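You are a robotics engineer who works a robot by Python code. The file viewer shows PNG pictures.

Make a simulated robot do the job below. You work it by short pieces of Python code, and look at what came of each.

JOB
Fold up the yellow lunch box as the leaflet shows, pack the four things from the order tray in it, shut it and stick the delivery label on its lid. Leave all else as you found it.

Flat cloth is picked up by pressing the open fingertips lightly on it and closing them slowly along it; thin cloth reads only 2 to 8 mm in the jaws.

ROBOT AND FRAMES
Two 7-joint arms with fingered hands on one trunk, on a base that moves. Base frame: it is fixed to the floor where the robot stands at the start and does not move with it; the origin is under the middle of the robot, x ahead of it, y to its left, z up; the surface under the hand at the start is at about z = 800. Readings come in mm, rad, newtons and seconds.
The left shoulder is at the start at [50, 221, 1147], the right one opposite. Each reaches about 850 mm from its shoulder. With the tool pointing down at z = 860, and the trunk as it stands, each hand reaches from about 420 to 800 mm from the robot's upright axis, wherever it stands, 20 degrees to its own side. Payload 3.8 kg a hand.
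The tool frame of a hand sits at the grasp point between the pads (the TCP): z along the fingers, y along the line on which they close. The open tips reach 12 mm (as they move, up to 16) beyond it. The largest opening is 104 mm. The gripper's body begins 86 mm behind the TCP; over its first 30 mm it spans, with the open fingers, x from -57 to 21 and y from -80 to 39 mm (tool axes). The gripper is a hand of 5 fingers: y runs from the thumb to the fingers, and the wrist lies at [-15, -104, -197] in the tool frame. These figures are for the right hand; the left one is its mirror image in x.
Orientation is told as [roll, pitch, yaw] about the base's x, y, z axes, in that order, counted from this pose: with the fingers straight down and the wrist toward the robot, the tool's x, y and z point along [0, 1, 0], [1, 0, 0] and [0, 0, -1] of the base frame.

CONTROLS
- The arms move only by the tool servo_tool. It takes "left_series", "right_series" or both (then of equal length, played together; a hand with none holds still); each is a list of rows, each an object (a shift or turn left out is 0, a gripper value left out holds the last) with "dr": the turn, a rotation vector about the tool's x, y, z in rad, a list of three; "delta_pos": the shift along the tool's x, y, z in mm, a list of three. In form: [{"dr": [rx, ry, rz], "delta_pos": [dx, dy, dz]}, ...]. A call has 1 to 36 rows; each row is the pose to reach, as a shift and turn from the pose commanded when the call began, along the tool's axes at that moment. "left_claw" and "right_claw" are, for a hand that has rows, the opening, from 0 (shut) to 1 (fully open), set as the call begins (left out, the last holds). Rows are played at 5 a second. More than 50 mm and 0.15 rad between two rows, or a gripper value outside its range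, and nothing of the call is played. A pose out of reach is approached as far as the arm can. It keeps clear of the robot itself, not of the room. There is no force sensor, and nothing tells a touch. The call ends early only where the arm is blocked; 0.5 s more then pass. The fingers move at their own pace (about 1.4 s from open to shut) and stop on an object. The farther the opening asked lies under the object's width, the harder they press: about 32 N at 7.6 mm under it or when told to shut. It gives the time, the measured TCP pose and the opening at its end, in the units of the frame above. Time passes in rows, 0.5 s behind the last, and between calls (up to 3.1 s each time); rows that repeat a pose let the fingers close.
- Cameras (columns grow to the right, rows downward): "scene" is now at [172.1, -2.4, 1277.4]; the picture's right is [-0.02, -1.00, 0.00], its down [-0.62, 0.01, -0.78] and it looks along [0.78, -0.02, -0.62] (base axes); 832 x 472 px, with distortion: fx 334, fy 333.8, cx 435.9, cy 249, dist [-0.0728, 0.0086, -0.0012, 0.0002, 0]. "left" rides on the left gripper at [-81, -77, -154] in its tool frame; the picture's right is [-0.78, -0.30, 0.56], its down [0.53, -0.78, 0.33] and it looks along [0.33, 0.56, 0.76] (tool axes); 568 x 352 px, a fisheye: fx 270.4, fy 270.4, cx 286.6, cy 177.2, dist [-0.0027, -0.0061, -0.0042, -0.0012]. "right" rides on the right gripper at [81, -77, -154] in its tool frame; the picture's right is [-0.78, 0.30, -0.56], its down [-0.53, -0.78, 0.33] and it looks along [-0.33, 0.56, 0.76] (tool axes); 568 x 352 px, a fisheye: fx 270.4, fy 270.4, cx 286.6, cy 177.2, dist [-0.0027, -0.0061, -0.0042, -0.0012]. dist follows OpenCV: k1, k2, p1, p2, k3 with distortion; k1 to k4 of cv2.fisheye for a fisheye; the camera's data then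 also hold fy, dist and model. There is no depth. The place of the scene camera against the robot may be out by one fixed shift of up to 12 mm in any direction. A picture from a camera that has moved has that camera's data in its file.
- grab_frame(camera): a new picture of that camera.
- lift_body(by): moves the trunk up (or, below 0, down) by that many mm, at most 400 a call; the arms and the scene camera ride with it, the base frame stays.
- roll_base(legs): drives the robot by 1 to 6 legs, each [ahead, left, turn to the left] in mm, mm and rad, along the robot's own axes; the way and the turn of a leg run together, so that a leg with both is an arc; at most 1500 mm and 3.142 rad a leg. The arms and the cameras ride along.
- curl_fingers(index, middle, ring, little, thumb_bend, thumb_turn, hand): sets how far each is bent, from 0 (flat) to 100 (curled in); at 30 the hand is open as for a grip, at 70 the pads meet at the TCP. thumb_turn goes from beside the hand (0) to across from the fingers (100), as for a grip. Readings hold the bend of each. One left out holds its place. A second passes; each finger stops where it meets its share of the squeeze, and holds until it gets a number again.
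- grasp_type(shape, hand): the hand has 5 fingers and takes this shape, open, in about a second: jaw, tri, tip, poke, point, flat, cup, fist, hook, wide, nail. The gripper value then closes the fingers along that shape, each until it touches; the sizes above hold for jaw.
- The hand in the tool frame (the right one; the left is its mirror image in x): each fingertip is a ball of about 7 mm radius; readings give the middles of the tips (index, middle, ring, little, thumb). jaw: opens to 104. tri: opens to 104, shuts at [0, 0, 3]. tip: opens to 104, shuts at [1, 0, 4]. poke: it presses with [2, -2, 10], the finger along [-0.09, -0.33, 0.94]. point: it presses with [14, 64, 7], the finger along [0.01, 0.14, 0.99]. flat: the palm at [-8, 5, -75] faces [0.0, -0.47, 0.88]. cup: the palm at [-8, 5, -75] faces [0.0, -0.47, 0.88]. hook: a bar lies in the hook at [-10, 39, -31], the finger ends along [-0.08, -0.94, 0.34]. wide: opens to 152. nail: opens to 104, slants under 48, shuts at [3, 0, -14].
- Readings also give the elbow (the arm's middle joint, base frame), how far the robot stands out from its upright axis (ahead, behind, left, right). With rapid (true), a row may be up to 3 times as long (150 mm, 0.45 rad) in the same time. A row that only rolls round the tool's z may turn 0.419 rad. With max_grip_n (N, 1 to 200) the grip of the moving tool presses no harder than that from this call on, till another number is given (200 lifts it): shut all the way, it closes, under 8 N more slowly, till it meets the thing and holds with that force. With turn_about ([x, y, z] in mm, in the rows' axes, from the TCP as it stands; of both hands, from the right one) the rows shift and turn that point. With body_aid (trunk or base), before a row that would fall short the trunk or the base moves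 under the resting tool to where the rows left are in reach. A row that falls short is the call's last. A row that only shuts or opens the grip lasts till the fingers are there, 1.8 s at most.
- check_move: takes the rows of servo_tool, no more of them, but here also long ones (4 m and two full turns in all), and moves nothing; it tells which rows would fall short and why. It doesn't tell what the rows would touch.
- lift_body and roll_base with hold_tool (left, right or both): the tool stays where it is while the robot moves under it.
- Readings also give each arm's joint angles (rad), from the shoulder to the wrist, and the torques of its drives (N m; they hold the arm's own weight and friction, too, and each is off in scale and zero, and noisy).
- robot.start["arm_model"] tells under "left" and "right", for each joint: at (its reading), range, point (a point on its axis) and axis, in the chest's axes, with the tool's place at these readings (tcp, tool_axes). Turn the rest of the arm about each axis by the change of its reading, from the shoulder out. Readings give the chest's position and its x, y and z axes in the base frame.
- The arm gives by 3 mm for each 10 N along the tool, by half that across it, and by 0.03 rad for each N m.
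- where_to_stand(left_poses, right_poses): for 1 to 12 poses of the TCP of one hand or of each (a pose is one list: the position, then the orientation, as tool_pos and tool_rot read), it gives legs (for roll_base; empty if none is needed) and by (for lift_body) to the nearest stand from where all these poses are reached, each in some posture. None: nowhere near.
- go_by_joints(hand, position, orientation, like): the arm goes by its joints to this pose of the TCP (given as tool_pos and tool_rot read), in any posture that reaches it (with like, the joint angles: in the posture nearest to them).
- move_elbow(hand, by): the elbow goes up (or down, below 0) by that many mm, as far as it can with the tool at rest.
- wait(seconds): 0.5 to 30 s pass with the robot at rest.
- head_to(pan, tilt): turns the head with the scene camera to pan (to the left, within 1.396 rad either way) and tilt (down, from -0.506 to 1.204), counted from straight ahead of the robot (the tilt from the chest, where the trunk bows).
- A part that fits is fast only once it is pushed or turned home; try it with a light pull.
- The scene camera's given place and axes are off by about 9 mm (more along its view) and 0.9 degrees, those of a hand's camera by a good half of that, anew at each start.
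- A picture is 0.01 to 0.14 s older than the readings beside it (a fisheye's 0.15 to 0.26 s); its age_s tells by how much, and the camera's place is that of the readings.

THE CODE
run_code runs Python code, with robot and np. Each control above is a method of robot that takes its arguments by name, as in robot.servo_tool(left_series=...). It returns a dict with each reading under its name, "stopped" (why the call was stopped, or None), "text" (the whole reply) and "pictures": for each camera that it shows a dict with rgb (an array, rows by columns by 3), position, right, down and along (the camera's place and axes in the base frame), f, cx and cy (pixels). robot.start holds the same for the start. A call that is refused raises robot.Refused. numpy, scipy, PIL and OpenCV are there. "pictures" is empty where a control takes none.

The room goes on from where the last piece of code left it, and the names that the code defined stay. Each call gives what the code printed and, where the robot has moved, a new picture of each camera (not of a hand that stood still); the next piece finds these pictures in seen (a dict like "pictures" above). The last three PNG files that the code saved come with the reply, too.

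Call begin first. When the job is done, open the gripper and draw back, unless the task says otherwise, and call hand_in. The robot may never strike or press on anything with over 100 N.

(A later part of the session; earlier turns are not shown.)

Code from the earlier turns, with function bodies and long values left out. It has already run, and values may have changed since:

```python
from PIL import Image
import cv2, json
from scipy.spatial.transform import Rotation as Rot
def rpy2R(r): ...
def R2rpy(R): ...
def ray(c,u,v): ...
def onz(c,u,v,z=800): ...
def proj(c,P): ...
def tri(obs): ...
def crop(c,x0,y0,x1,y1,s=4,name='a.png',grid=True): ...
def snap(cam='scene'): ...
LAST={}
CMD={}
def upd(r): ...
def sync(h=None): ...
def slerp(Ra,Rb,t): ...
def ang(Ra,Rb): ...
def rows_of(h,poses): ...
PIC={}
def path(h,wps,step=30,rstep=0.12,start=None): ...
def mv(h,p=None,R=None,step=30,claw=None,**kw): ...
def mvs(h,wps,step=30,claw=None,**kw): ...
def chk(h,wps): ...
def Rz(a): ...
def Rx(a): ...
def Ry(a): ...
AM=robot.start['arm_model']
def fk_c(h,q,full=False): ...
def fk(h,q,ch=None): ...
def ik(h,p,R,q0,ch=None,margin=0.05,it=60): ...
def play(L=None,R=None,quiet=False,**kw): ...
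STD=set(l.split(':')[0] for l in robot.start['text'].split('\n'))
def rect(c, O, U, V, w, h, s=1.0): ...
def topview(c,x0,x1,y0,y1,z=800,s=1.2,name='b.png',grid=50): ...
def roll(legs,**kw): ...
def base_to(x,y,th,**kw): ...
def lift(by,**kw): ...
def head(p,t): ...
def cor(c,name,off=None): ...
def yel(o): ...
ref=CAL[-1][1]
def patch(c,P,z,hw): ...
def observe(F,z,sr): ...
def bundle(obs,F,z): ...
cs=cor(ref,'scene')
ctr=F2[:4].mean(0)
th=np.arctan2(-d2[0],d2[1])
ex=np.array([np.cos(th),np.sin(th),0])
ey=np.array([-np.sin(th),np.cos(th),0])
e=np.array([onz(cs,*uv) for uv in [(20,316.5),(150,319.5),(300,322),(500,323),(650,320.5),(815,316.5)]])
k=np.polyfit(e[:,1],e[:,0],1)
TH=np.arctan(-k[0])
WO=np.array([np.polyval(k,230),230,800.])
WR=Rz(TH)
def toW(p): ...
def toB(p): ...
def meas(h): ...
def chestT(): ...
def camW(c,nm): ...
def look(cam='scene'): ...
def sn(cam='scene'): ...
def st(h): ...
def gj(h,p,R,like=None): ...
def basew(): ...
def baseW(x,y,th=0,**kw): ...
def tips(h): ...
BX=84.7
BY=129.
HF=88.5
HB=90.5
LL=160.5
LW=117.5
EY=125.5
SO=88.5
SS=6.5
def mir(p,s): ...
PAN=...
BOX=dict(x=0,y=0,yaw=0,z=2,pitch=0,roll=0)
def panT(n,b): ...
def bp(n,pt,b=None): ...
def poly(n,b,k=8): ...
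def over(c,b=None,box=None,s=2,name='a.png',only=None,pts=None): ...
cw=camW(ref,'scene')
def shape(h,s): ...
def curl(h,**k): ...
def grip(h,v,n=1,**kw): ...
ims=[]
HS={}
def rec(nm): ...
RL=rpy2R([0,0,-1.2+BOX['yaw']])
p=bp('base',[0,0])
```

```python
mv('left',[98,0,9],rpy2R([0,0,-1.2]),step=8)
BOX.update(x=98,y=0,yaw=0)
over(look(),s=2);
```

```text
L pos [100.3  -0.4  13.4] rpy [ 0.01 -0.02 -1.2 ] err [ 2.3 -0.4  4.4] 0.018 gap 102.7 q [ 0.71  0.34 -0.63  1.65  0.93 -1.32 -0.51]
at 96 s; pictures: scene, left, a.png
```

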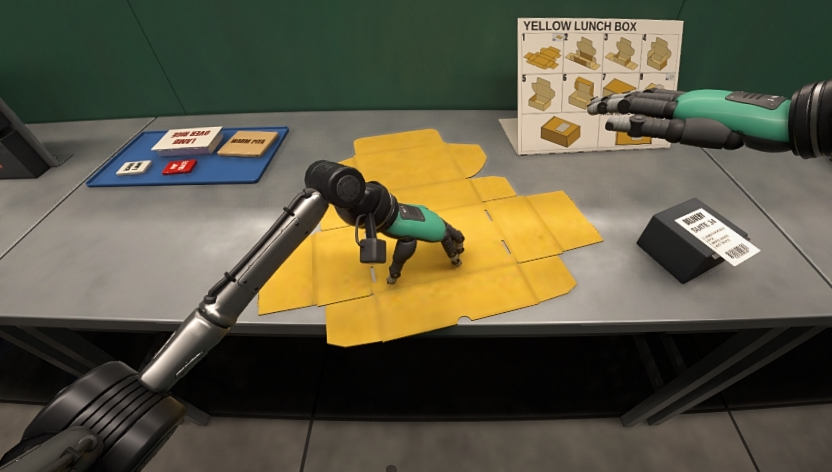

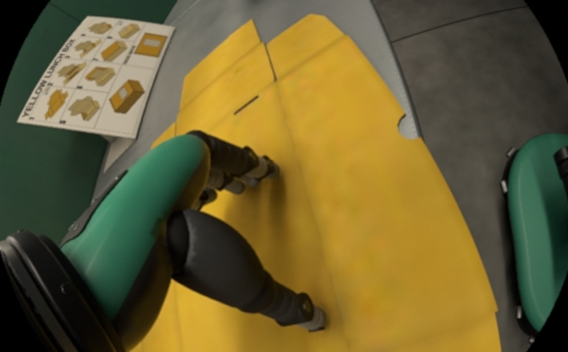

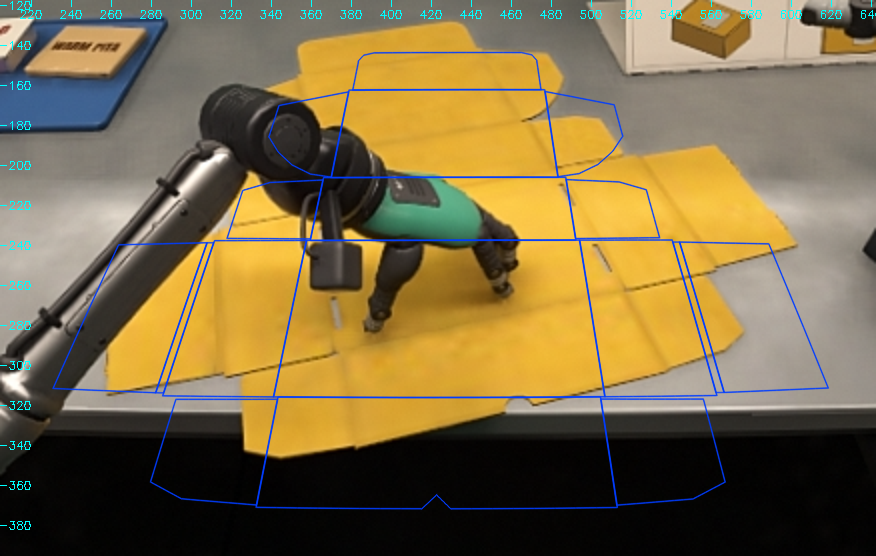

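```python
BOX.update(x=170.5,y=-17.7,yaw=0.264)
mv('left',[100,0,70],rpy2R([0,0,-1.0]))
shape('left','flat');robot.wait(seconds=0.6)
curl('left',index=0,middle=12,ring=4,little=0,thumb_turn=0,thumb_bend=20);upd(robot.wait(seconds=0.5))
print(LAST['left_fingertips'],LAST['left_bend'])
FT=np.array(LAST['left_fingertips'])
for pit in (0,-0.1,-0.2):
    print(pit,(FT@rpy2R([0,pit,0]).T)[:,2])
```

```text
L pos [101.2  -2.5  73.5] rpy [ 0.01 -0.   -1.  ] err [ 1.2 -2.5  3.5] 0.006 gap 102.7 q [ 0.76  0.33 -0.6   1.79  0.82 -1.44 -0.21]
[[-10.6, 98.0, -25.1], [10.5, 89.1, -6.0], [31.9, 94.1, -19.7], [54.7, 76.0, -37.8], [-107.9, -35.8, -83.2]] [0.0, 12.0, 4.0, 0.0, 23.0, 4.0]
0 [25.1  6.  19.7 37.8 83.2]
-0.1 [34.758 14.865 28.996 45.198 79.21 ]
-0.2 [44.069 23.582 38.002 52.145 74.429]
at 100 s; pictures: scene, left
```

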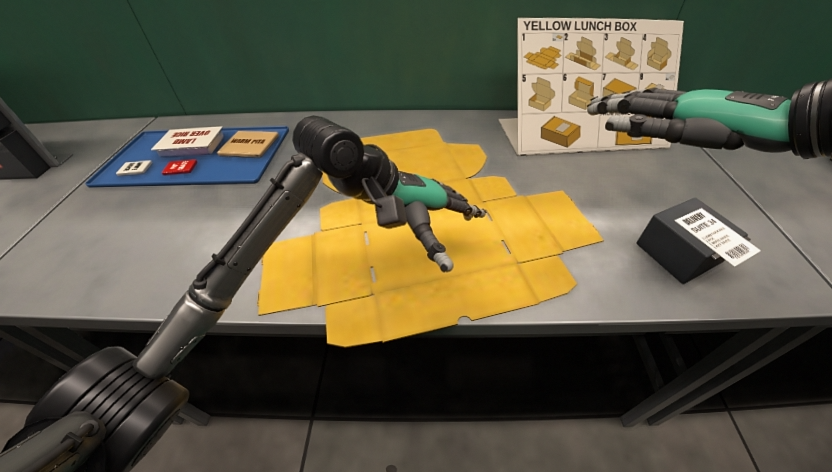

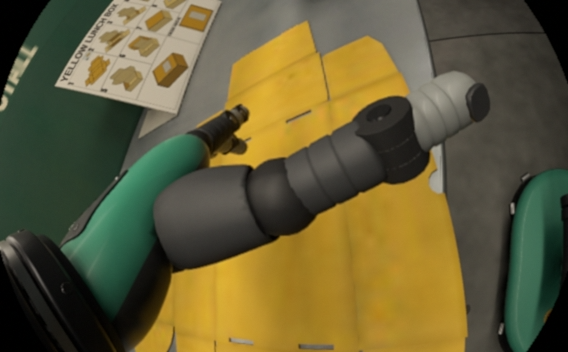

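```python
shape('left','wide');upd(robot.wait(seconds=1))
FT=np.array(LAST['left_fingertips']);print(FT)
RL=rpy2R([0,0,-1.2+BOX['yaw']])
mv('left',[170,-18,30],RL)
print(tips('left')[:,2])
dz=tips('left')[:,2].min()-9
z=30-dz
mv('left',[170,-18,z+3],RL,step=12);print(tips('left')[:,2],LAST['left_joint torques'])
mv('left',[170,-18,z-3],RL);print(tips('left')[:,2],LAST['left_joint torques'])
mv('left',[145,-12,z-3],rpy2R([0,0,-1.2+0.18]),step=6);print(tips('left')[:,2])
over(look(),s=2);
```

```text
[[ -6.5  82.3 -14. ]
 [ 10.5  82.5 -13.8]
 [ 27.8  83.7 -17.1]
 [ 46.4  78.4 -38.1]
 [  1.1 -83.9 -15.5]]
L pos [170.4 -20.9  32.5] rpy [ 0.    0.01 -0.94] err [ 0.4 -2.9  2.5] 0.006 gap 152.0 q [ 0.87  0.2  -0.64  1.41  0.77 -1.29 -0.3 ]
[46.082 45.898 49.209 70.254 48.42 ]
L pos [171.3 -18.9  -2.5] rpy [ 0.    0.   -0.94] err [ 1.3 -0.9  1.4] 0.004 gap 152.0 q [ 0.83  0.2  -0.65  1.36  0.76 -1.21 -0.34]
[11.233 11.084 14.432 35.504 13.255] [15.29, -1.65, 4.09, 6.93, 0.23, 0.65, 0.06]
L pos [170.8 -17.7  -4.2] rpy [ 0.   -0.01 -0.94] err [0.8 0.3 5.7] 0.008 gap 152.0 q [ 0.82  0.2  -0.65  1.36  0.76 -1.19 -0.35]
[10.445 10.093 13.625 34.619 10.63 ] [13.18, -1.42, 2.64, 5.42, 0.1, 0.31, 0.0]
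L pos [146.  -12.9  -6.4] rpy [ 0.   -0.01 -1.02] err [ 1.  -0.9  3.5] 0.013 gap 152.0 q [ 0.77  0.25 -0.65  1.46  0.81 -1.23 -0.4 ]
[ 8.669  8.388 11.787 32.716  8.008]
at 106 s; pictures: scene, left, a.png
```

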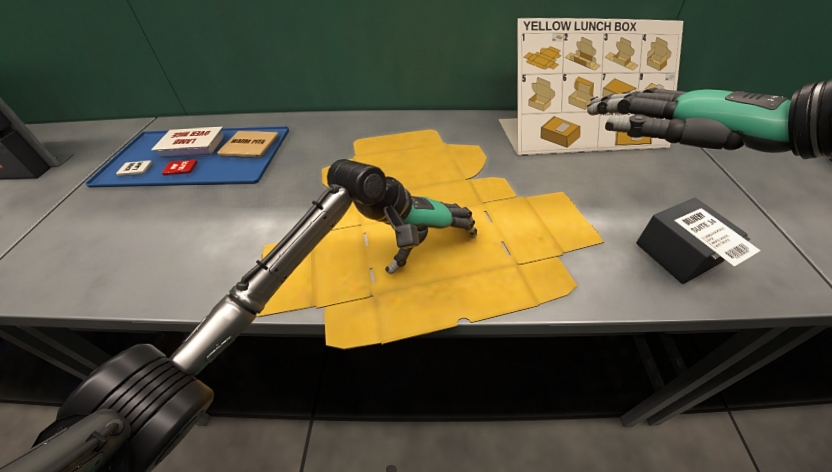

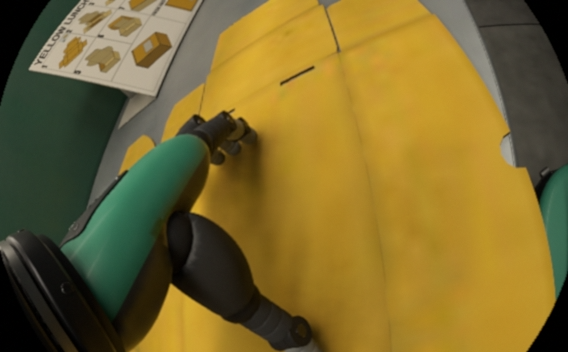

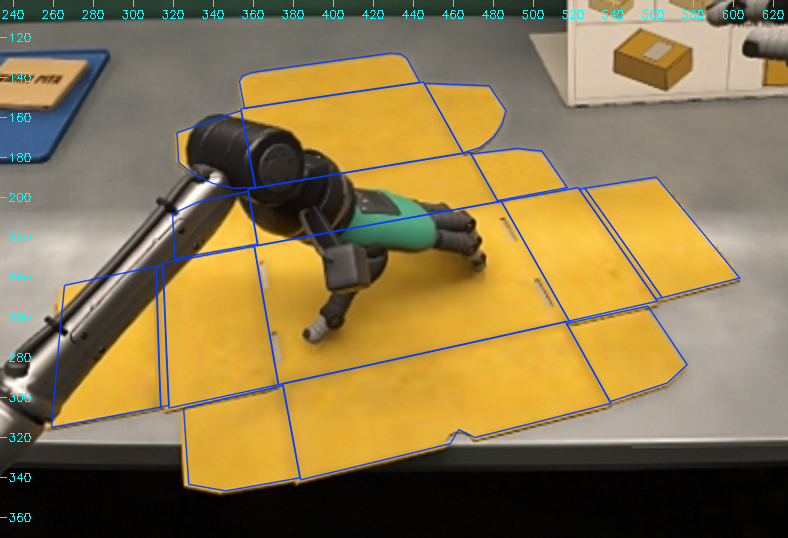

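```python
mv('left',[146,-12,60],None)
shape('left','cup');upd(robot.wait(seconds=1))
print(LAST['left_fingertips'],LAST['left_bend'])
for b in (0,10,20):
    curl('left',index=b,middle=b,ring=b,little=b);upd(robot.wait(seconds=0.5));print(b,LAST['left_fingertips'],LAST['left_bend'])
curl('left',index=0,middle=0,ring=0,little=0)
for tb,tt in [(0,100),(0,70),(0,40),(30,40),(30,70)]:
    curl('left',thumb_bend=tb,thumb_turn=tt);upd(robot.wait(seconds=0.5));print(tb,tt,LAST['left_fingertips'][4])
```

```text
L pos [146.8 -10.9  60.2] rpy [-0.    0.   -1.02] err [0.8 1.1 0.2] 0.004 gap 152.1 q [ 0.86  0.25 -0.62  1.54  0.84 -1.37 -0.33]
[[-18.8, 96.8, -24.7], [8.7, 109.5, -24.4], [37.8, 98.7, -25.8], [64.1, 77.4, -40.2], [-54.0, 39.9, -34.2]] [0.0, 0.0, 0.0, 0.0, 75.0, 25.0]
0 [[-12.2, 95.2, -24.2], [10.4, 106.5, -20.2], [33.1, 98.1, -25.0], [55.6, 76.2, -37.6], [-54.0, 39.9, -34.2]] [0.0, 0.0, 0.0, 0.0, 75.0, 25.0]
10 [[-8.7, 84.6, -12.5], [10.3, 92.2, -8.0], [30.8, 86.3, -12.9], [51.5, 69.1, -30.9], [-54.0, 39.9, -34.2]] [9.0, 10.0, 10.0, 10.0, 75.0, 25.0]
20 [[-6.5, 72.9, -4.3], [10.6, 75.5, -0.2], [28.2, 73.9, -4.8], [48.7, 62.4, -22.2], [-54.0, 39.9, -34.2]] [21.0, 20.0, 20.0, 22.0, 75.0, 25.0]
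0 100 [-35.9, -79.2, -12.0]
0 70 [-45.5, -79.4, -16.2]
0 40 [-81.3, -69.4, -40.9]
30 40 [-81.8, -51.0, -30.9]
30 70 [-45.6, -59.8, -5.5]
at 123 s; pictures: scene, left
```

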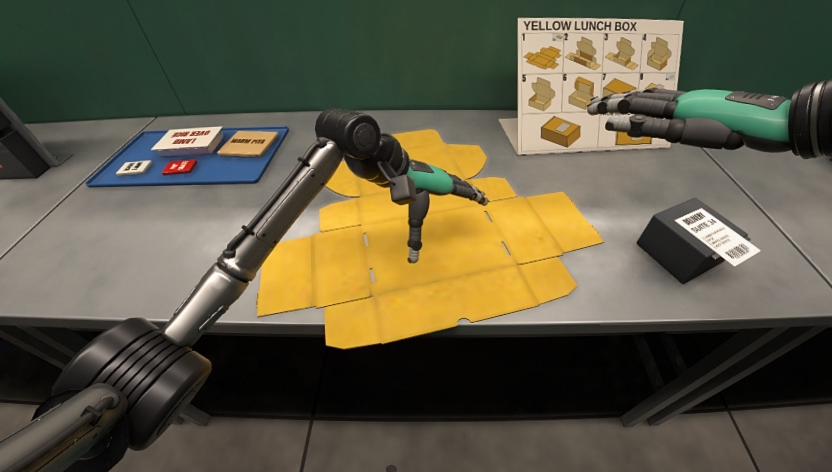

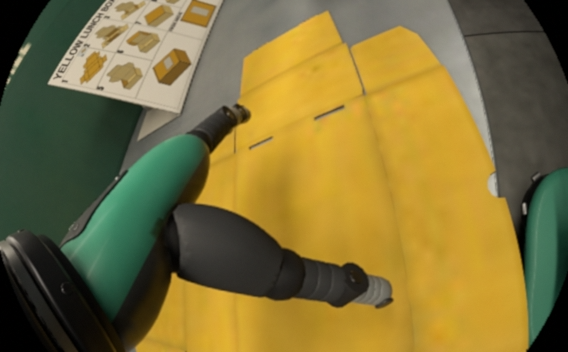

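```python
curl('left',thumb_bend=0,thumb_turn=62,index=2,ring=2);upd(robot.wait(seconds=0.5));print(LAST['left_fingertips'])
RL=rpy2R([0,0,-1.2+0.264])
mv('left',[180,-10,15],RL)
print(tips('left')[:,2])
z=15-(tips('left')[:,2].min()-9)
mv('left',[180,-10,z+3],RL,step=12);print(tips('left')[:,2],LAST['left_joint torques'])
mv('left',[180,-10,z-3],RL);print(tips('left')[:,2],LAST['left_joint torques'])
mv('left',[155,-5,z-3],rpy2R([0,0,-1.2+0.18]),step=6);print(tips('left')[:,2])
over(look(),s=2);
```

```text
[[-11.0, 94.4, -22.9], [10.3, 104.8, -19.1], [33.4, 95.6, -21.8], [54.8, 74.6, -35.9], [-57.4, -77.2, -21.1]]
L pos [182.3  -8.8  14.9] rpy [ 0.   -0.   -0.94] err [ 2.3  1.2 -0.1] 0.002 gap 162.2 q [ 0.87  0.2  -0.63  1.34  0.78 -1.23 -0.35]
[37.978 34.22  36.925 51.004 35.788]
L pos [180.6  -9.1  -8.2] rpy [ 0.   -0.   -0.93] err [ 0.6  0.9 -1. ] 0.005 gap 162.2 q [ 0.84  0.2  -0.64  1.32  0.78 -1.19 -0.38]
[14.95  11.245 13.987 28.088 12.496] [16.37, -2.1, 4.07, 6.38, 0.27, 0.58, 0.08]
L pos [181.4  -9.4 -11.4] rpy [ 0.   -0.   -0.93] err [1.4 0.6 1.8] 0.006 gap 162.5 q [ 0.83  0.2  -0.64  1.31  0.78 -1.18 -0.38]
[11.972  8.934 10.878 24.873 10.215] [14.39, -1.82, 3.42, 5.66, 0.24, 0.35, 0.08]
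L pos [154.6  -6.3 -13.1] rpy [ 0.01 -0.   -1.01] err [-0.4 -1.3  0.1] 0.009 gap 162.2 q [ 0.78  0.25 -0.65  1.42  0.82 -1.21 -0.42]
[10.122  9.674  9.349 23.372  8.897]
at 128 s; pictures: scene, left, a.png
```

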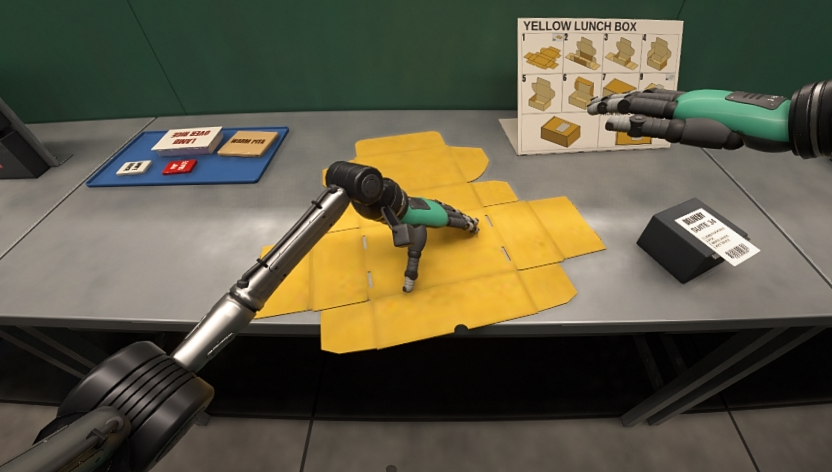

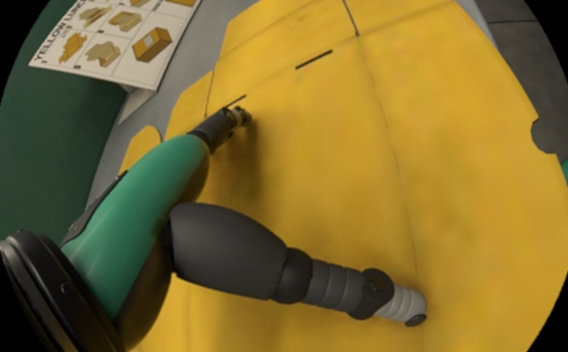

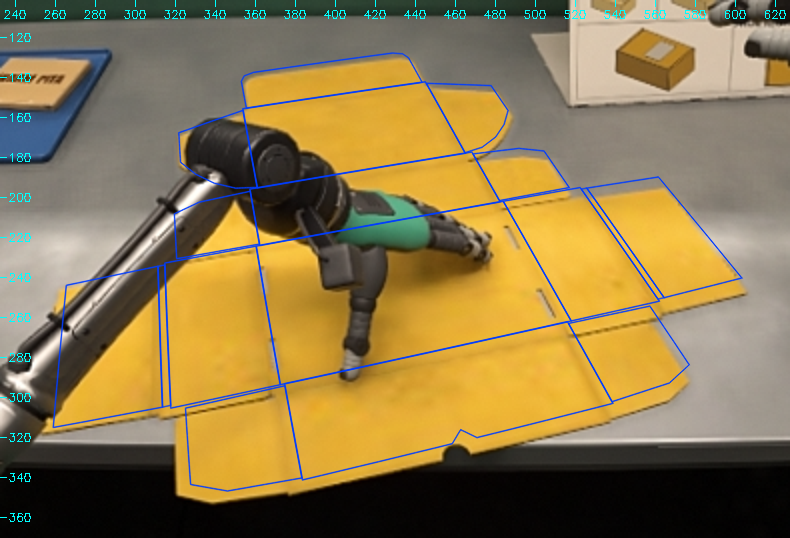

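```python
def ymask(c):
    o=c['rgb'].astype(np.float32);y=(o[...,0]*0.5+o[...,1]*0.5-o[...,2])/(o[...,0]+25)
    m=np.clip((y-0.22)/0.25,0,1)*np.clip((o[...,0]-45)/40,0,1)*(o[...,0]>o[...,1])*(o[...,1]>0.45*o[...,0])
    return m.astype(np.float32)
def sil(c,b,box,ss=3):
    x0,y0,x1,y1=box;o=np.zeros(((y1-y0)*ss,(x1-x0)*ss),np.uint8)
    for n in PAN:
        uv=(proj(c,poly(n,b,4))-[x0-.5,y0-.5])*ss-.5
        cv2.fillPoly(o,[(uv*16).astype(np.int32)],255,cv2.LINE_8,4)
    return cv2.resize(o,(x1-x0,y1-y0),interpolation=cv2.INTER_AREA).astype(np.float32)/255
def fit(cams,keys=('x','y','yaw'),b=None,sig=(5,2,1),lam=0.15):
    if isinstance(cams,dict): cams=[cams]
    b=dict(b or BOX);D=[]
    for c in cams:
        H,Wd=c['rgb'].shape[:2];uv=np.concatenate([proj(c,poly(n,b,2)) for n in PAN])
        box=[max(0,int(uv[:,0].min()-30)),max(0,int(uv[:,1].min()-30)),min(Wd,int(uv[:,0].max()+30)),min(H,int(uv[:,1].max()+30))]
        D.append((c,box,ymask(c)[box[1]:box[3],box[0]:box[2]]))
    sc=np.array([0.006 if k in('yaw','pitch','roll') else 1.5 for k in keys])
    for s in sig:
        for it in range(5):
            def f(bb): return np.concatenate([cv2.GaussianBlur(sil(c,bb,box),(0,0),s).ravel() for c,box,m in D])
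            M=np.concatenate([cv2.GaussianBlur(m,(0,0),s).ravel() for c,box,m in D])
            f0=f(b);r=M-f0
            J=np.stack([(f({**b,k:b.get(k,0)+sc[i]})-f({**b,k:b.get(k,0)-sc[i]}))/2 for i,k in enumerate(keys)],1)
            occ=np.concatenate([cv2.dilate(((cv2.erode(sil(c,b,box),np.ones((int(2*s+3),)*2))>.9)&(m<.1)).astype(np.uint8),np.ones((int(6*s+9),)*2)).ravel() for c,box,m in D])>0
            w=np.where(occ,lam*0.1,1.)/(1+(r/0.5)**2)
            d=np.linalg.solve((J*w[:,None]).T@J+1e-3*np.eye(len(keys)),(J*w[:,None]).T@r)
            d=np.clip(d,-5,5)
            for i,k in enumerate(keys): b[k]=float(b.get(k,0)+d[i]*sc[i])
    return b
def sb(b=None):
    b=b or BOX;print({k:round(float(v),3 if k in('yaw','pitch','roll') else 1) for k,v in b.items()})
BOX.update(fit(sn()));sb()
def drag(h,x,y,yaw,step=5,dz=0):
    p,R=CMD[h];out=[]
    n=int(max(np.hypot(x-BOX['x'],y-BOX['y']),abs(yaw-BOX['yaw'])*200)/step)+1
    c0=np.array([BOX['x'],BOX['y'],0]);c1=np.array([x,y,0])
    for t in np.linspace(0,1,n+1)[1:]:
        Q=Rz((yaw-BOX['yaw'])*t);out.append((c0+(c1-c0)*t+Q@(p-c0)+[0,0,dz],Q@R))
    play(**{h[0].upper():out});BOX.update(x=x,y=y,yaw=yaw)
drag('left',130,-5,0.12,dz=-3);print(tips('left')[:,2])
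c=look();BOX.update(fit(c));sb();over(c);
```

```text
{'x': 156.4, 'y': -15.3, 'yaw': 0.24, 'z': 2.0, 'pitch': 0.0, 'roll': 0.0}
L pos [131.7   4.7 -12.6] rpy [ 0.   -0.02 -1.13] err [ 1.9 -0.7  3.6] 0.026 gap 165.8 q [ 0.73  0.31 -0.63  1.5   0.92 -1.24 -0.54]
[15.427  9.211 11.583 25.116 14.036]
{'x': 140.0, 'y': -9.2, 'yaw': 0.204, 'z': 2.0, 'pitch': 0.0, 'roll': 0.0}
at 130 s; pictures: scene, left, a.png
```

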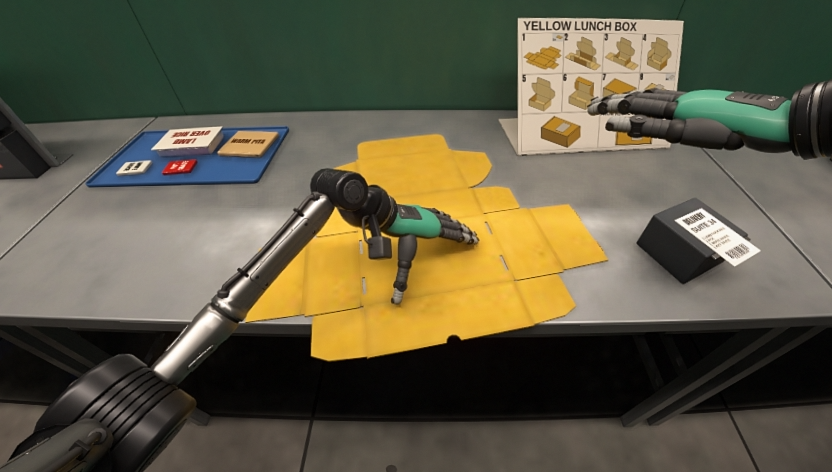

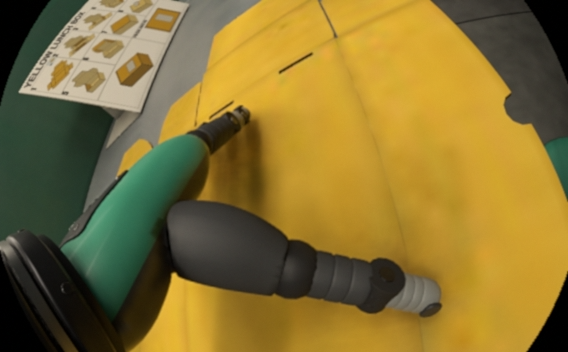

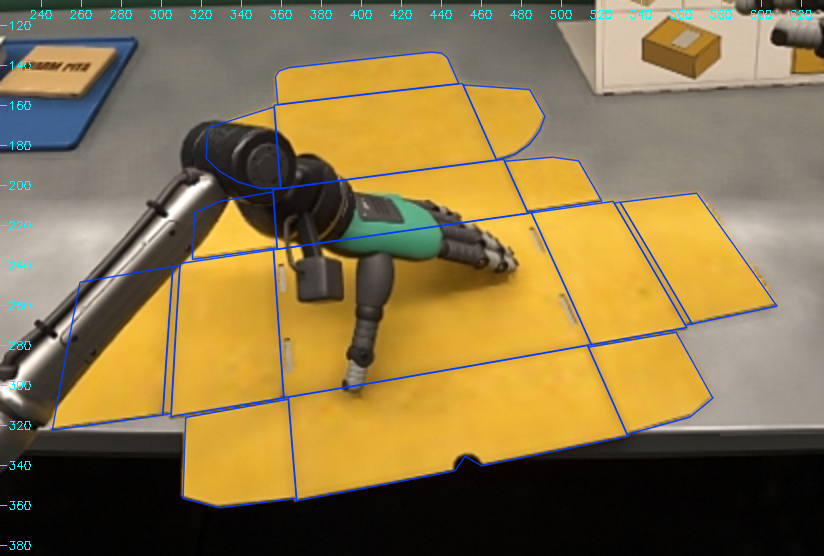

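```python
mv('left',[120,60,60],None)
shape('right','cup');curl('right',index=2,middle=0,ring=2,little=0);upd(robot.wait(seconds=0.5));print(LAST['right_fingertips'])
RR=rpy2R([0,-0.1,0.3])
def tcp_for(h,P,R,i=1): return np.array(P,float)-R@np.array(LAST[h+'_fingertips'][i])
P=bp('base',[30,-225])
mv('right',tcp_for('right',[P[0],P[1],60],RR),RR);print(tips('right'))
mv('right',tcp_for('right',[P[0],P[1],12],RR),RR,step=15);print(tips('right')[:,2])
mv('right',CMD['right'][0]+[0,0,-7],RR);print(tips('right')[:,2],LAST['right_joint torques'])
mv('right',CMD['right'][0]+[-50,0,0],Rz(-0.12)@RR,step=6);print(tips('right'))
c=look();BOX.update(fit(c,sig=(9,5,2,1)));sb();over(c);
```

```text
L pos [117.2  59.1  60.9] rpy [ 0.   -0.   -1.14] err [-2.8 -0.9  0.9] 0.005 gap 164.2 q [ 0.76  0.45 -0.53  1.7   1.03 -1.42 -0.48]
[[10.6, 94.1, -22.2], [-10.0, 106.1, -20.0], [-32.6, 95.0, -22.9], [-54.7, 77.1, -36.7], [54.1, 40.8, -34.8]]
R pos [ 111.8 -240.    29.5] rpy [-0.  -0.1  0.3] err [-1.2  4.5 -0. ] 0.002 gap 54.3 q [ 0.54  1.   -0.59  1.98  0.76 -0.98  0.42]
[[ 195.92  -202.827   61.156]
 [ 213.639 -218.9     60.209]
 [ 209.506 -243.843   61.987]
 [ 197.701 -270.631   73.914]
 [ 131.162 -177.363   68.22 ]]
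R pos [ 111.1 -241.   -17.4] rpy [ 0.  -0.1  0.3] err [-1.9  3.5  1.1] 0.002 gap 54.3 q [ 0.48  0.96 -0.63  1.91  0.68 -0.87  0.41]
[14.277 13.29  15.022 26.905 21.427]
R pos [ 110.7 -240.2  -22.6] rpy [-0.   -0.11  0.3 ] err [-2.3  4.3  2.9] 0.007 gap 54.5 q [ 0.47  0.95 -0.63  1.9   0.67 -0.86  0.41]
[10.196  9.284 10.379 22.233 16.251] [7.57, 5.64, 4.8, 5.23, -0.07, 0.59, 0.01]
R pos [  64.5 -241.4  -20.7] rpy [-0.01 -0.11  0.18] err [1.5 3.1 4.8] 0.015 gap 53.5 q [ 0.28  1.03 -0.55  2.1   0.47 -0.91  0.68]
[[ 150.713 -212.944    9.667]
 [ 168.046 -233.615   10.093]
 [ 160.196 -256.233   10.951]
 [ 145.723 -281.648   24.803]
 [  90.547 -181.292   18.246]]
{'x': 131.0, 'y': -10.0, 'yaw': 0.165, 'z': 2.0, 'pitch': 0.0, 'roll': 0.0}
at 141 s; pictures: scene, right, left, a.png
```

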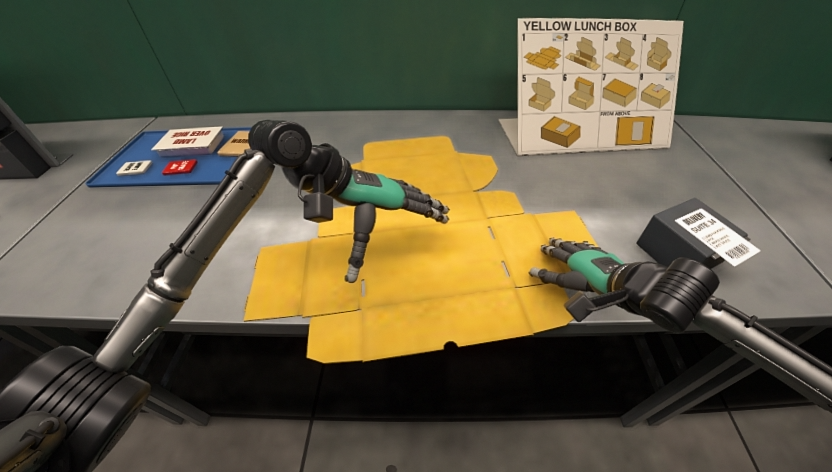

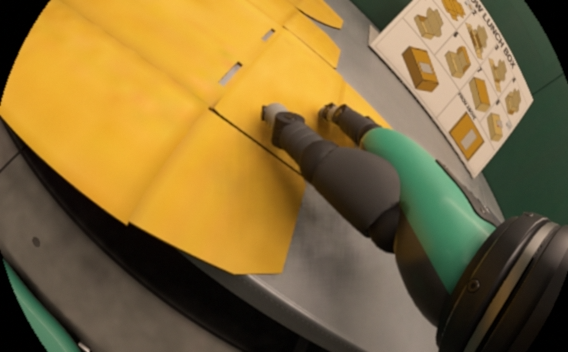

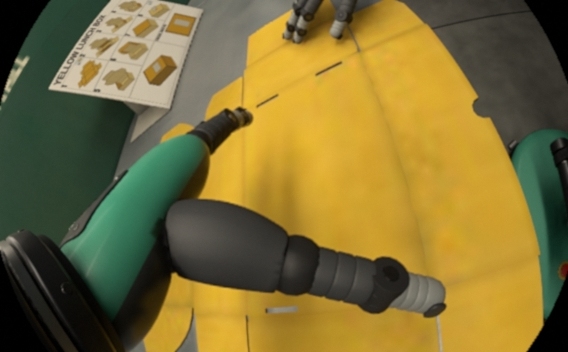

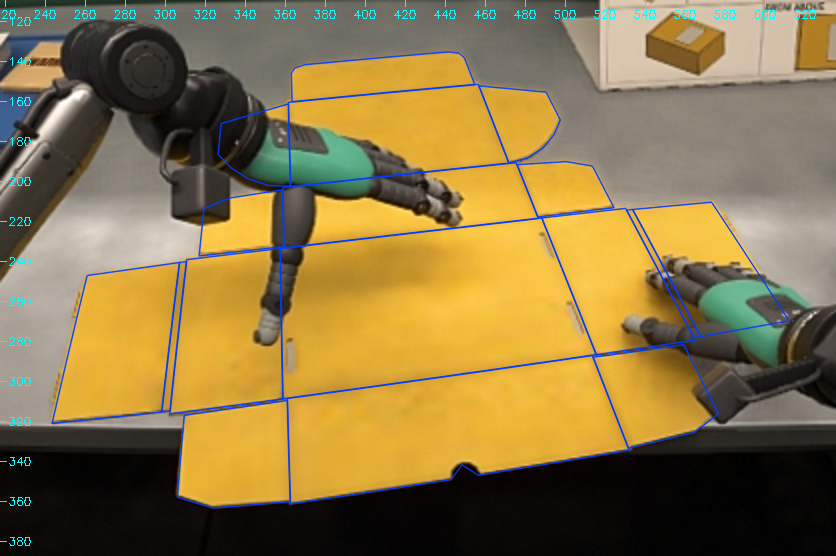

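```python
mv('right',CMD['right'][0]+[0,0,30],None,quiet=True)
curl('right',thumb_turn=0,thumb_bend=50);upd(robot.wait(seconds=0.5));print(LAST['right_fingertips'])
RR=rpy2R([0,-0.3,0.3])
P=bp('base',[50,-225])
mv('right',tcp_for('right',[P[0],P[1],40],RR),RR);print(tips('right')[:,2])
mv('right',tcp_for('right',[P[0],P[1],10],RR),RR,step=15);print(tips('right')[:,2])
mv('right',CMD['right'][0]+[0,0,-7],RR);print(tips('right')[:,2],LAST['right_joint torques'])
mv('right',CMD['right'][0]+[-50,0,0],RR,step=4);print(tips('right'))
c=look();BOX.update(fit(c,sig=(9,5,2,1)));sb()
```

```text
[[11.7, 93.8, -21.7], [-11.7, 107.1, -19.7], [-32.4, 95.8, -22.0], [-54.7, 77.1, -36.7], [97.9, -10.5, -60.5]]
R pos [ 122.4 -238.8   -9.7] rpy [-0.   -0.3   0.31] err [0.8 2.3 0.8] 0.007 gap 128.0 q [ 0.35  0.98 -0.56  1.94  0.52 -0.64  0.5 ]
[38.717 40.804 39.721 48.302 56.391]
R pos [ 123.8 -237.6  -40.1] rpy [-0.  -0.3  0.3] err [2.2 3.4 0.4] 0.005 gap 128.1 q [ 0.33  0.92 -0.59  1.87  0.47 -0.58  0.49]
[ 9.771 10.586  9.46  17.975 27.476]
R pos [ 124.  -239.   -44.9] rpy [-0.01 -0.32  0.31] err [2.4 2.1 2.6] 0.020 gap 127.8 q [ 0.31  0.92 -0.58  1.86  0.44 -0.56  0.49]
[ 9.042  9.262  7.173 14.378 22.523] [5.24, 5.24, 4.06, 4.13, 0.15, 0.12, 0.08]
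R pos [  74.6 -238.1  -43.1] rpy [-0.   -0.32  0.31] err [3.  3.  4.4] 0.025 gap 127.4 q [ 0.1   1.01 -0.48  2.02  0.31 -0.54  0.64]
[[ 149.964 -202.256    7.598]
 [ 168.117 -223.052    7.205]
 [ 163.827 -243.904    9.926]
 [ 149.573 -271.453   16.495]
 [  17.896 -149.121   25.326]]
{'x': 111.1, 'y': -8.7, 'yaw': 0.084, 'z': 2.0, 'pitch': 0.0, 'roll': 0.0}
at 149 s; pictures: scene, right
```

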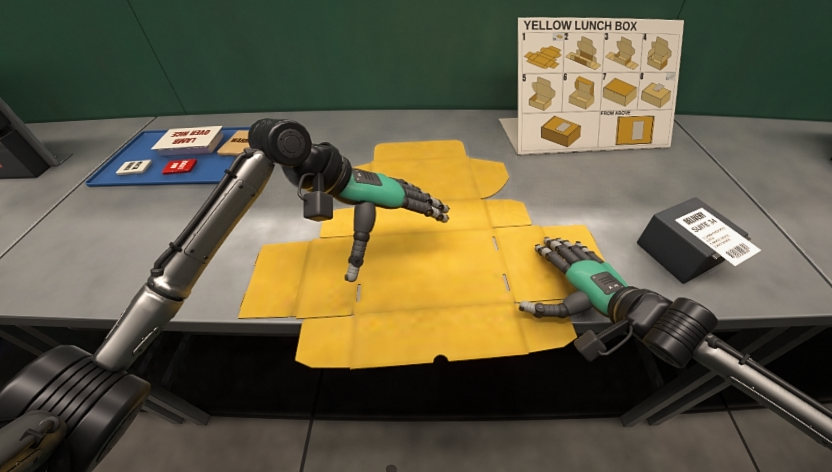

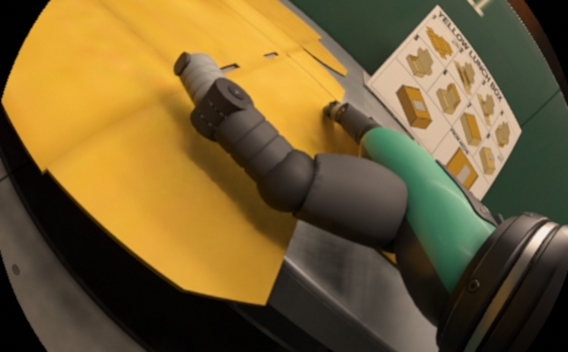

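```python
mv('right',CMD['right'][0]+[-40,0,0],RR,step=4)
mv('right',CMD['right'][0]+[0,0,60],RR,step=15)
c=look();BOX.update(fit(c,sig=(9,5,2,1)));sb();over(c);
```

```text
R pos [  33.9 -238.9  -42.8] rpy [-0.   -0.32  0.3 ] err [2.3 2.1 4.7] 0.018 gap 127.7 q [-0.11  1.06 -0.36  2.14  0.19 -0.53  0.74]
R pos [  30.9 -237.8   11.4] rpy [-0.   -0.3   0.31] err [-0.7  3.2 -1.1] 0.006 gap 127.8 q [-0.11  1.2  -0.26  2.28  0.33 -0.63  0.79]
{'x': 97.9, 'y': -3.9, 'yaw': 0.027, 'z': 2.0, 'pitch': 0.0, 'roll': 0.0}
at 153 s; pictures: scene, right, a.png
```

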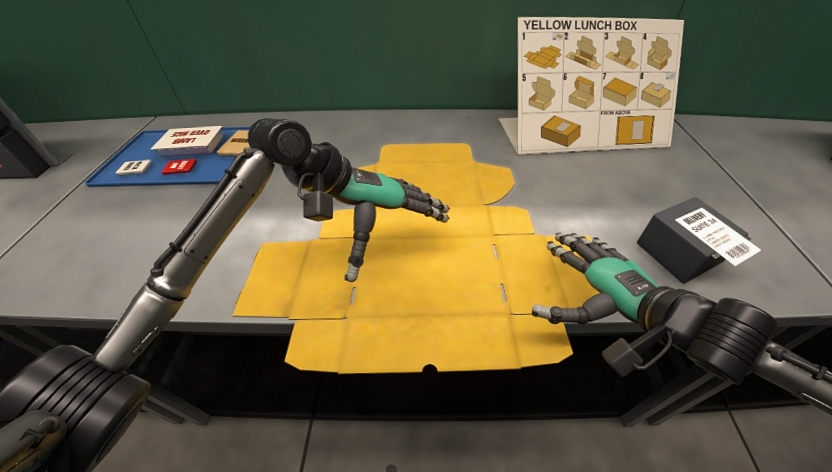

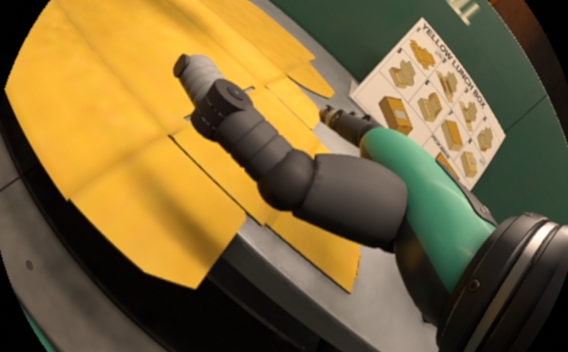

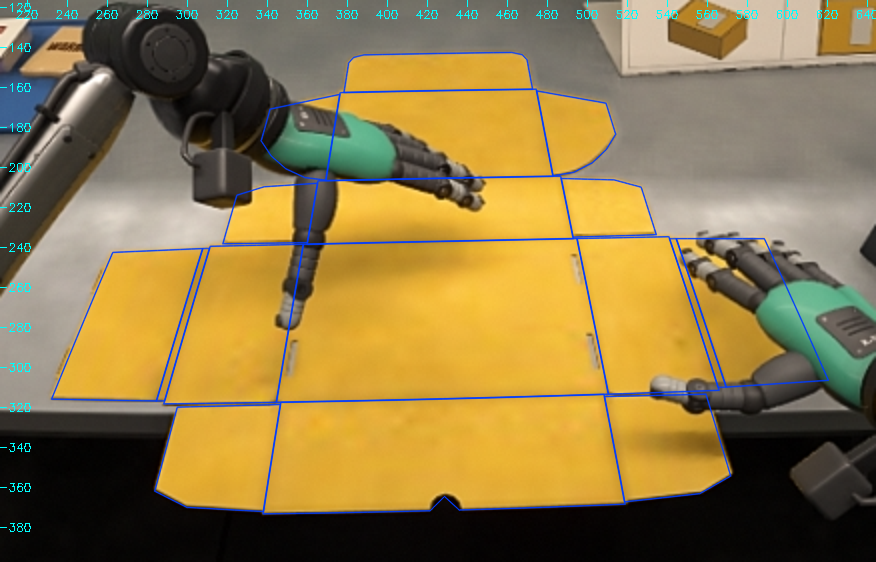

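```python
mv('right',[20,-240,90],RR,quiet=True)
baseW(-530,0,0)
head(0,0.65)
shape('left','jaw')
RL=rpy2R([0,0,-1.25])
P=bp('base',[10,30])
mv('left',[P[0],P[1],60],RL)
mv('left',[P[0],P[1],16],RL,step=15)
mv('left',[P[0],P[1],8],RL)
RR=rpy2R([0,-0.5,0.45])
print(chk('right',[(tcp_for('right',[-110,-40,80],RR),RR),(tcp_for('right',[-110,-40,-25],RR),RR),(tcp_for('right',[-45,-30,-25],RR),RR)]))
```

```text
[] None [-103.4, 149.7, 0.143]
base [-532.837   -3.82    -0.001]
L pos [107.7  24.   59.3] rpy [-0.01  0.   -1.25] err [ 0.6 -2.4 -0.7] 0.007 gap 104.0 q [ 1.16  0.12 -0.61  0.89  1.08 -1.35 -0.88]
L pos [108.9  25.9  14.3] rpy [-0.   -0.   -1.25] err [ 1.8 -0.4 -1.7] 0.004 gap 104.0 q [ 1.12  0.1  -0.61  0.81  1.07 -1.27 -0.96]
L pos [109.5  24.9  13.2] rpy [ 0.   -0.02 -1.25] err [ 2.5 -1.4  5.2] 0.022 gap 102.8 q [ 1.12  0.1  -0.6   0.8   1.08 -1.25 -0.97]
right hand would fall short: row 1 (row 1: joint 4 at its end (1 is at the shoulder); short by 151.0 mm and 0.175 rad; another posture of the arm reaches the last pose; with body_aid the robot looks for a place from which the rows are in reach)
right fingertips at the last pose, as now bent (base frame): [[363.0, 206.0, 771.0], [384.0, 193.0, 774.0], [388.0, 169.0, 771.0], [381.0, 138.0, 775.0], [220.0, 217.0, 768.0]]
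at 162 s; pictures: scene, right, left
```

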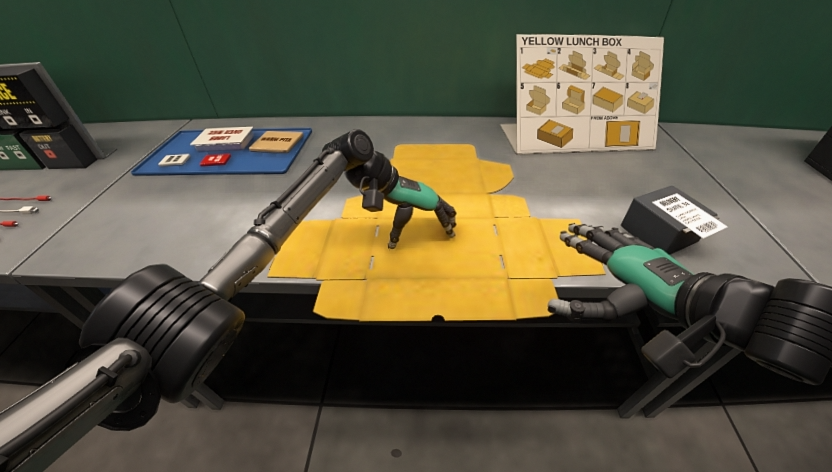

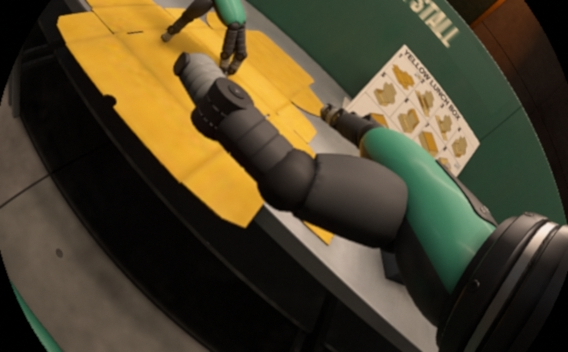

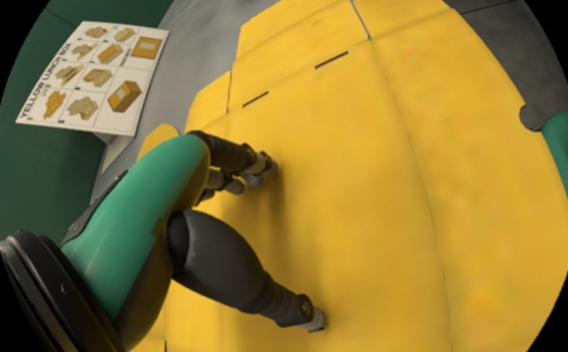

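```python
def chk(h,wps,step=60):
    s=path(h,wps,step,0.3)
    if len(s)>36: s=[s[i] for i in np.linspace(0,len(s)-1,36).astype(int)]
    t=robot.check_move(**{h+'_series':rows_of(h,s)})['text'];return t.split('\n')[0]+f' [{len(s)} rows]'
def sim(h,wps,q=None,ch=None,step=40):
    q=np.array(LAST[h+'_joint angles']) if q is None else q;worst=0;lo,hi=np.array(AM[h]['range']).T;mm=9;ez=1e9
    for p,R in path(h,wps,step,0.2):
        q,e,a,el=ik(h,p,R,q,ch,it=20);worst=max(worst,e+300*a);mm=min(mm,np.minimum(q-lo,hi-q).min());ez=min(ez,el[2])
    return round(worst,1),round(mm,2),q.round(2),el.round()
for yaw in (0.6,0.8,1.0):
  for pit in (-0.5,-0.35):
    RR=rpy2R([0,pit,yaw])
    w=[(tcp_for('right',[-100,-80,80],RR),RR),(tcp_for('right',[-100,-80,-25],RR),RR),(tcp_for('right',[-45,-30,-25],RR),RR),(tcp_for('right',[-30,-30,50],RR),RR),(tcp_for('right',[50,-30,55],RR),RR)]
    print(yaw,pit,sim('right',w),chk('right',w)[:150])
```

```text
0.6 -0.5 (np.float64(11.5), np.float64(0.05), array([ 0.48,  0.83, -0.9 ,  1.97,  0.14, -0.46,  0.7 ]), array([-392., -426.,  152.])) every row is in reach [11 rows]
0.6 -0.35 (np.float64(26.0), np.float64(0.05), array([ 0.57,  0.84, -0.9 ,  2.03,  0.4 , -0.67,  0.54]), array([-377., -428.,  163.])) right hand would fall short: row 2, 3 (row 2: joint 4 at its end (1 is at the shoulder); short by 38.0 mm and 0.07 rad; another posture of the arm rea
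0.8 -0.5 (np.float64(0.0), np.float64(0.06), array([ 0.8 ,  0.96, -1.2 ,  1.86,  0.66, -0.19,  0.34]), array([-358., -450.,  205.])) every row is in reach [11 rows]
0.8 -0.35 (np.float64(1.0), np.float64(0.05), array([ 0.64,  0.9 , -0.91,  1.92,  0.91, -0.53,  0.03]), array([-369., -440.,  181.])) every row is in reach [11 rows]
1.0 -0.5 (np.float64(0.0), np.float64(0.09), array([ 1.35,  0.96, -1.81,  1.69,  0.1 ,  0.17,  1.09]), array([-306., -449.,  274.])) every row is in reach [11 rows]
1.0 -0.35 (np.float64(40.2), np.float64(0.05), array([-1.1 ,  2.49,  0.49,  1.75,  1.4 ,  0.33,  0.27]), array([-246., -391.,  401.])) every row is in reach [11 rows]
at 162 s; pictures: scene
```

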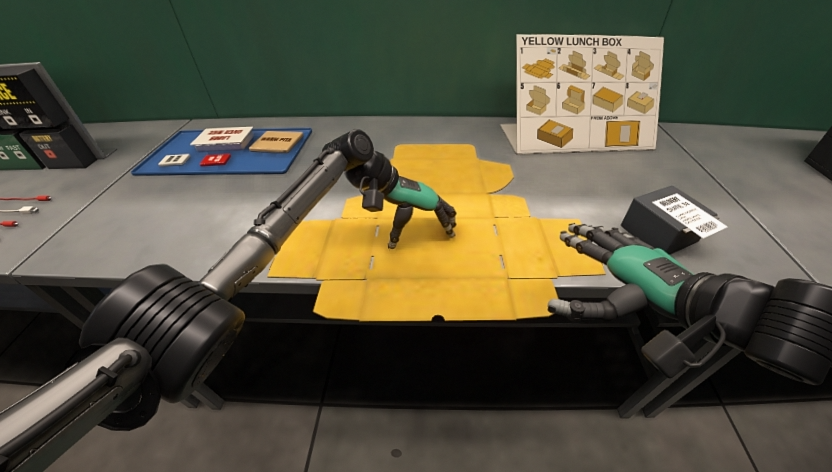

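```python
RR=rpy2R([0,-0.5,0.8])
T=lambda P,i=2: tcp_for('right',P,RR,i)
mvs('right',[(T([-105,-90,70]),RR),(T([-105,-90,-35]),RR),(T([-45,-40,-35]),RR)])
print(tips('right'))
def arc(n,pt,angs,off=8,b=None):
    b=dict(b or BOX);return [bp(n,[pt[0],pt[1],-off],{**b,n:a}) for a in angs]
pts=arc('F',[-BX-56,-36],np.arange(0,61,5),off=9)
mvs('right',[(T(p),RR) for p in pts],step=10)
BOX['F']=60
c=look();over(c);print(st('left'))
```

```text
R pos [-116.9  -69.7  -99.6] rpy [-0.01 -0.5   0.8 ] err [ 3.3 -1.1 -0. ] 0.006 gap 127.7 q [ 0.21  0.87 -0.88  1.91  0.17 -0.13  0.45]
[[ -75.057  -10.02   -33.315]
 [ -50.813  -16.873  -31.466]
 [ -41.968  -40.693  -34.832]
 [ -43.029  -71.528  -30.142]
 [-217.082  -26.72   -39.028]]
R pos [-95.6 -72.7 -20.9] rpy [ 0.  -0.5  0.8] err [ 1.2 -0.9 -2.3] 0.005 gap 127.7 q [ 0.38  1.   -0.91  2.09  0.34 -0.28  0.48]
L pos [110.   23.7  16.4] rpy [ 0.01 -0.01 -1.25] err [ 2.9 -2.7  8.4] 0.014 gap 96.7 q [ 1.12  0.1  -0.61  0.81  1.07 -1.26 -0.96]
at 170 s; pictures: scene, right, left, a.png
```

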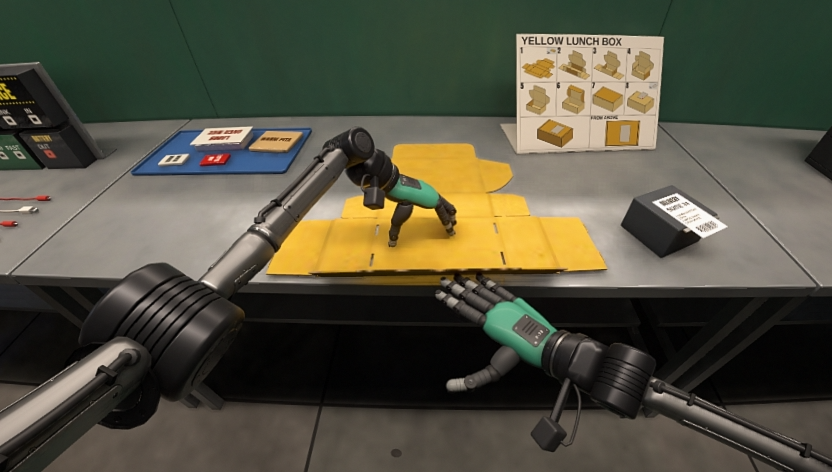

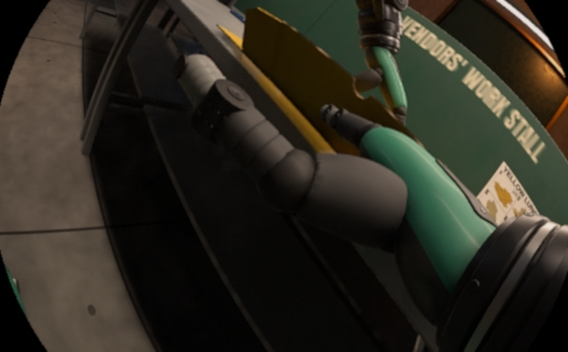

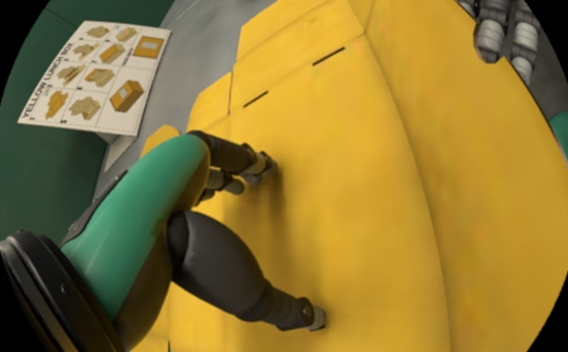

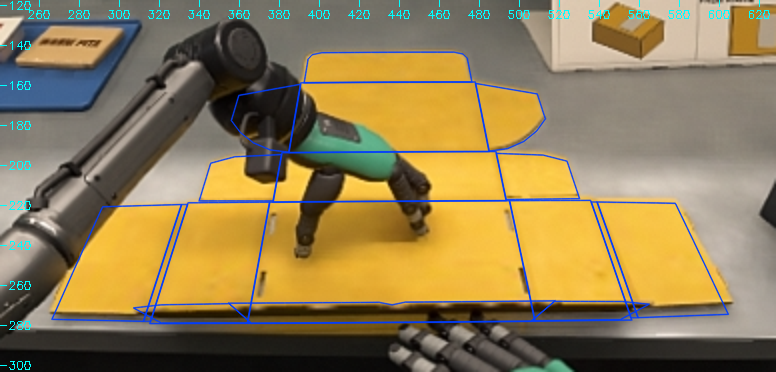

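```python
pts=arc('F',[-BX-62,-36],np.arange(65,111,5),off=9)
mvs('right',[(T(p),RR) for p in pts],step=10)
c=look();b=fit(c,('x','y','yaw','F'),{**BOX,'F':108});sb(b);print(st('left'));over(c,b,name='b.png')
mvs('right',[(T(pts[-1]+[-50,0,0]),RR),(T(pts[-1]+[-110,-30,-10]),RR)],step=12)
c=look();b=fit(c,('x','y','yaw','F'),{**b,'F':85});sb(b);over(c,b);
```

```text
R pos [-47.  -72.1  -3. ] rpy [-0.01 -0.51  0.81] err [1.6 0.  0.7] 0.011 gap 127.7 q [ 0.62  0.98 -1.04  1.99  0.53 -0.27  0.39]
{'x': 101.9, 'y': -7.1, 'yaw': 0.053, 'z': 2.0, 'pitch': 0.0, 'roll': 0.0, 'F': 108.0}
L pos [110.6  24.4  12.6] rpy [ 0.01 -0.02 -1.25] err [ 3.5 -2.   4.6] 0.021 gap 93.3 q [ 1.12  0.1  -0.6   0.81  1.08 -1.25 -0.97]
R pos [-157.9 -104.7  -23.6] rpy [-0.  -0.5  0.8] err [-0.  -0.1 -0.2] 0.002 gap 127.9 q [-0.04  1.13 -0.63  2.25  0.15 -0.2   0.57]
{'x': 102.0, 'y': -7.1, 'yaw': 0.052, 'z': 2.0, 'pitch': 0.0, 'roll': 0.0, 'F': 85.0}
at 179 s; pictures: scene, right, left, b.png, a.png
```

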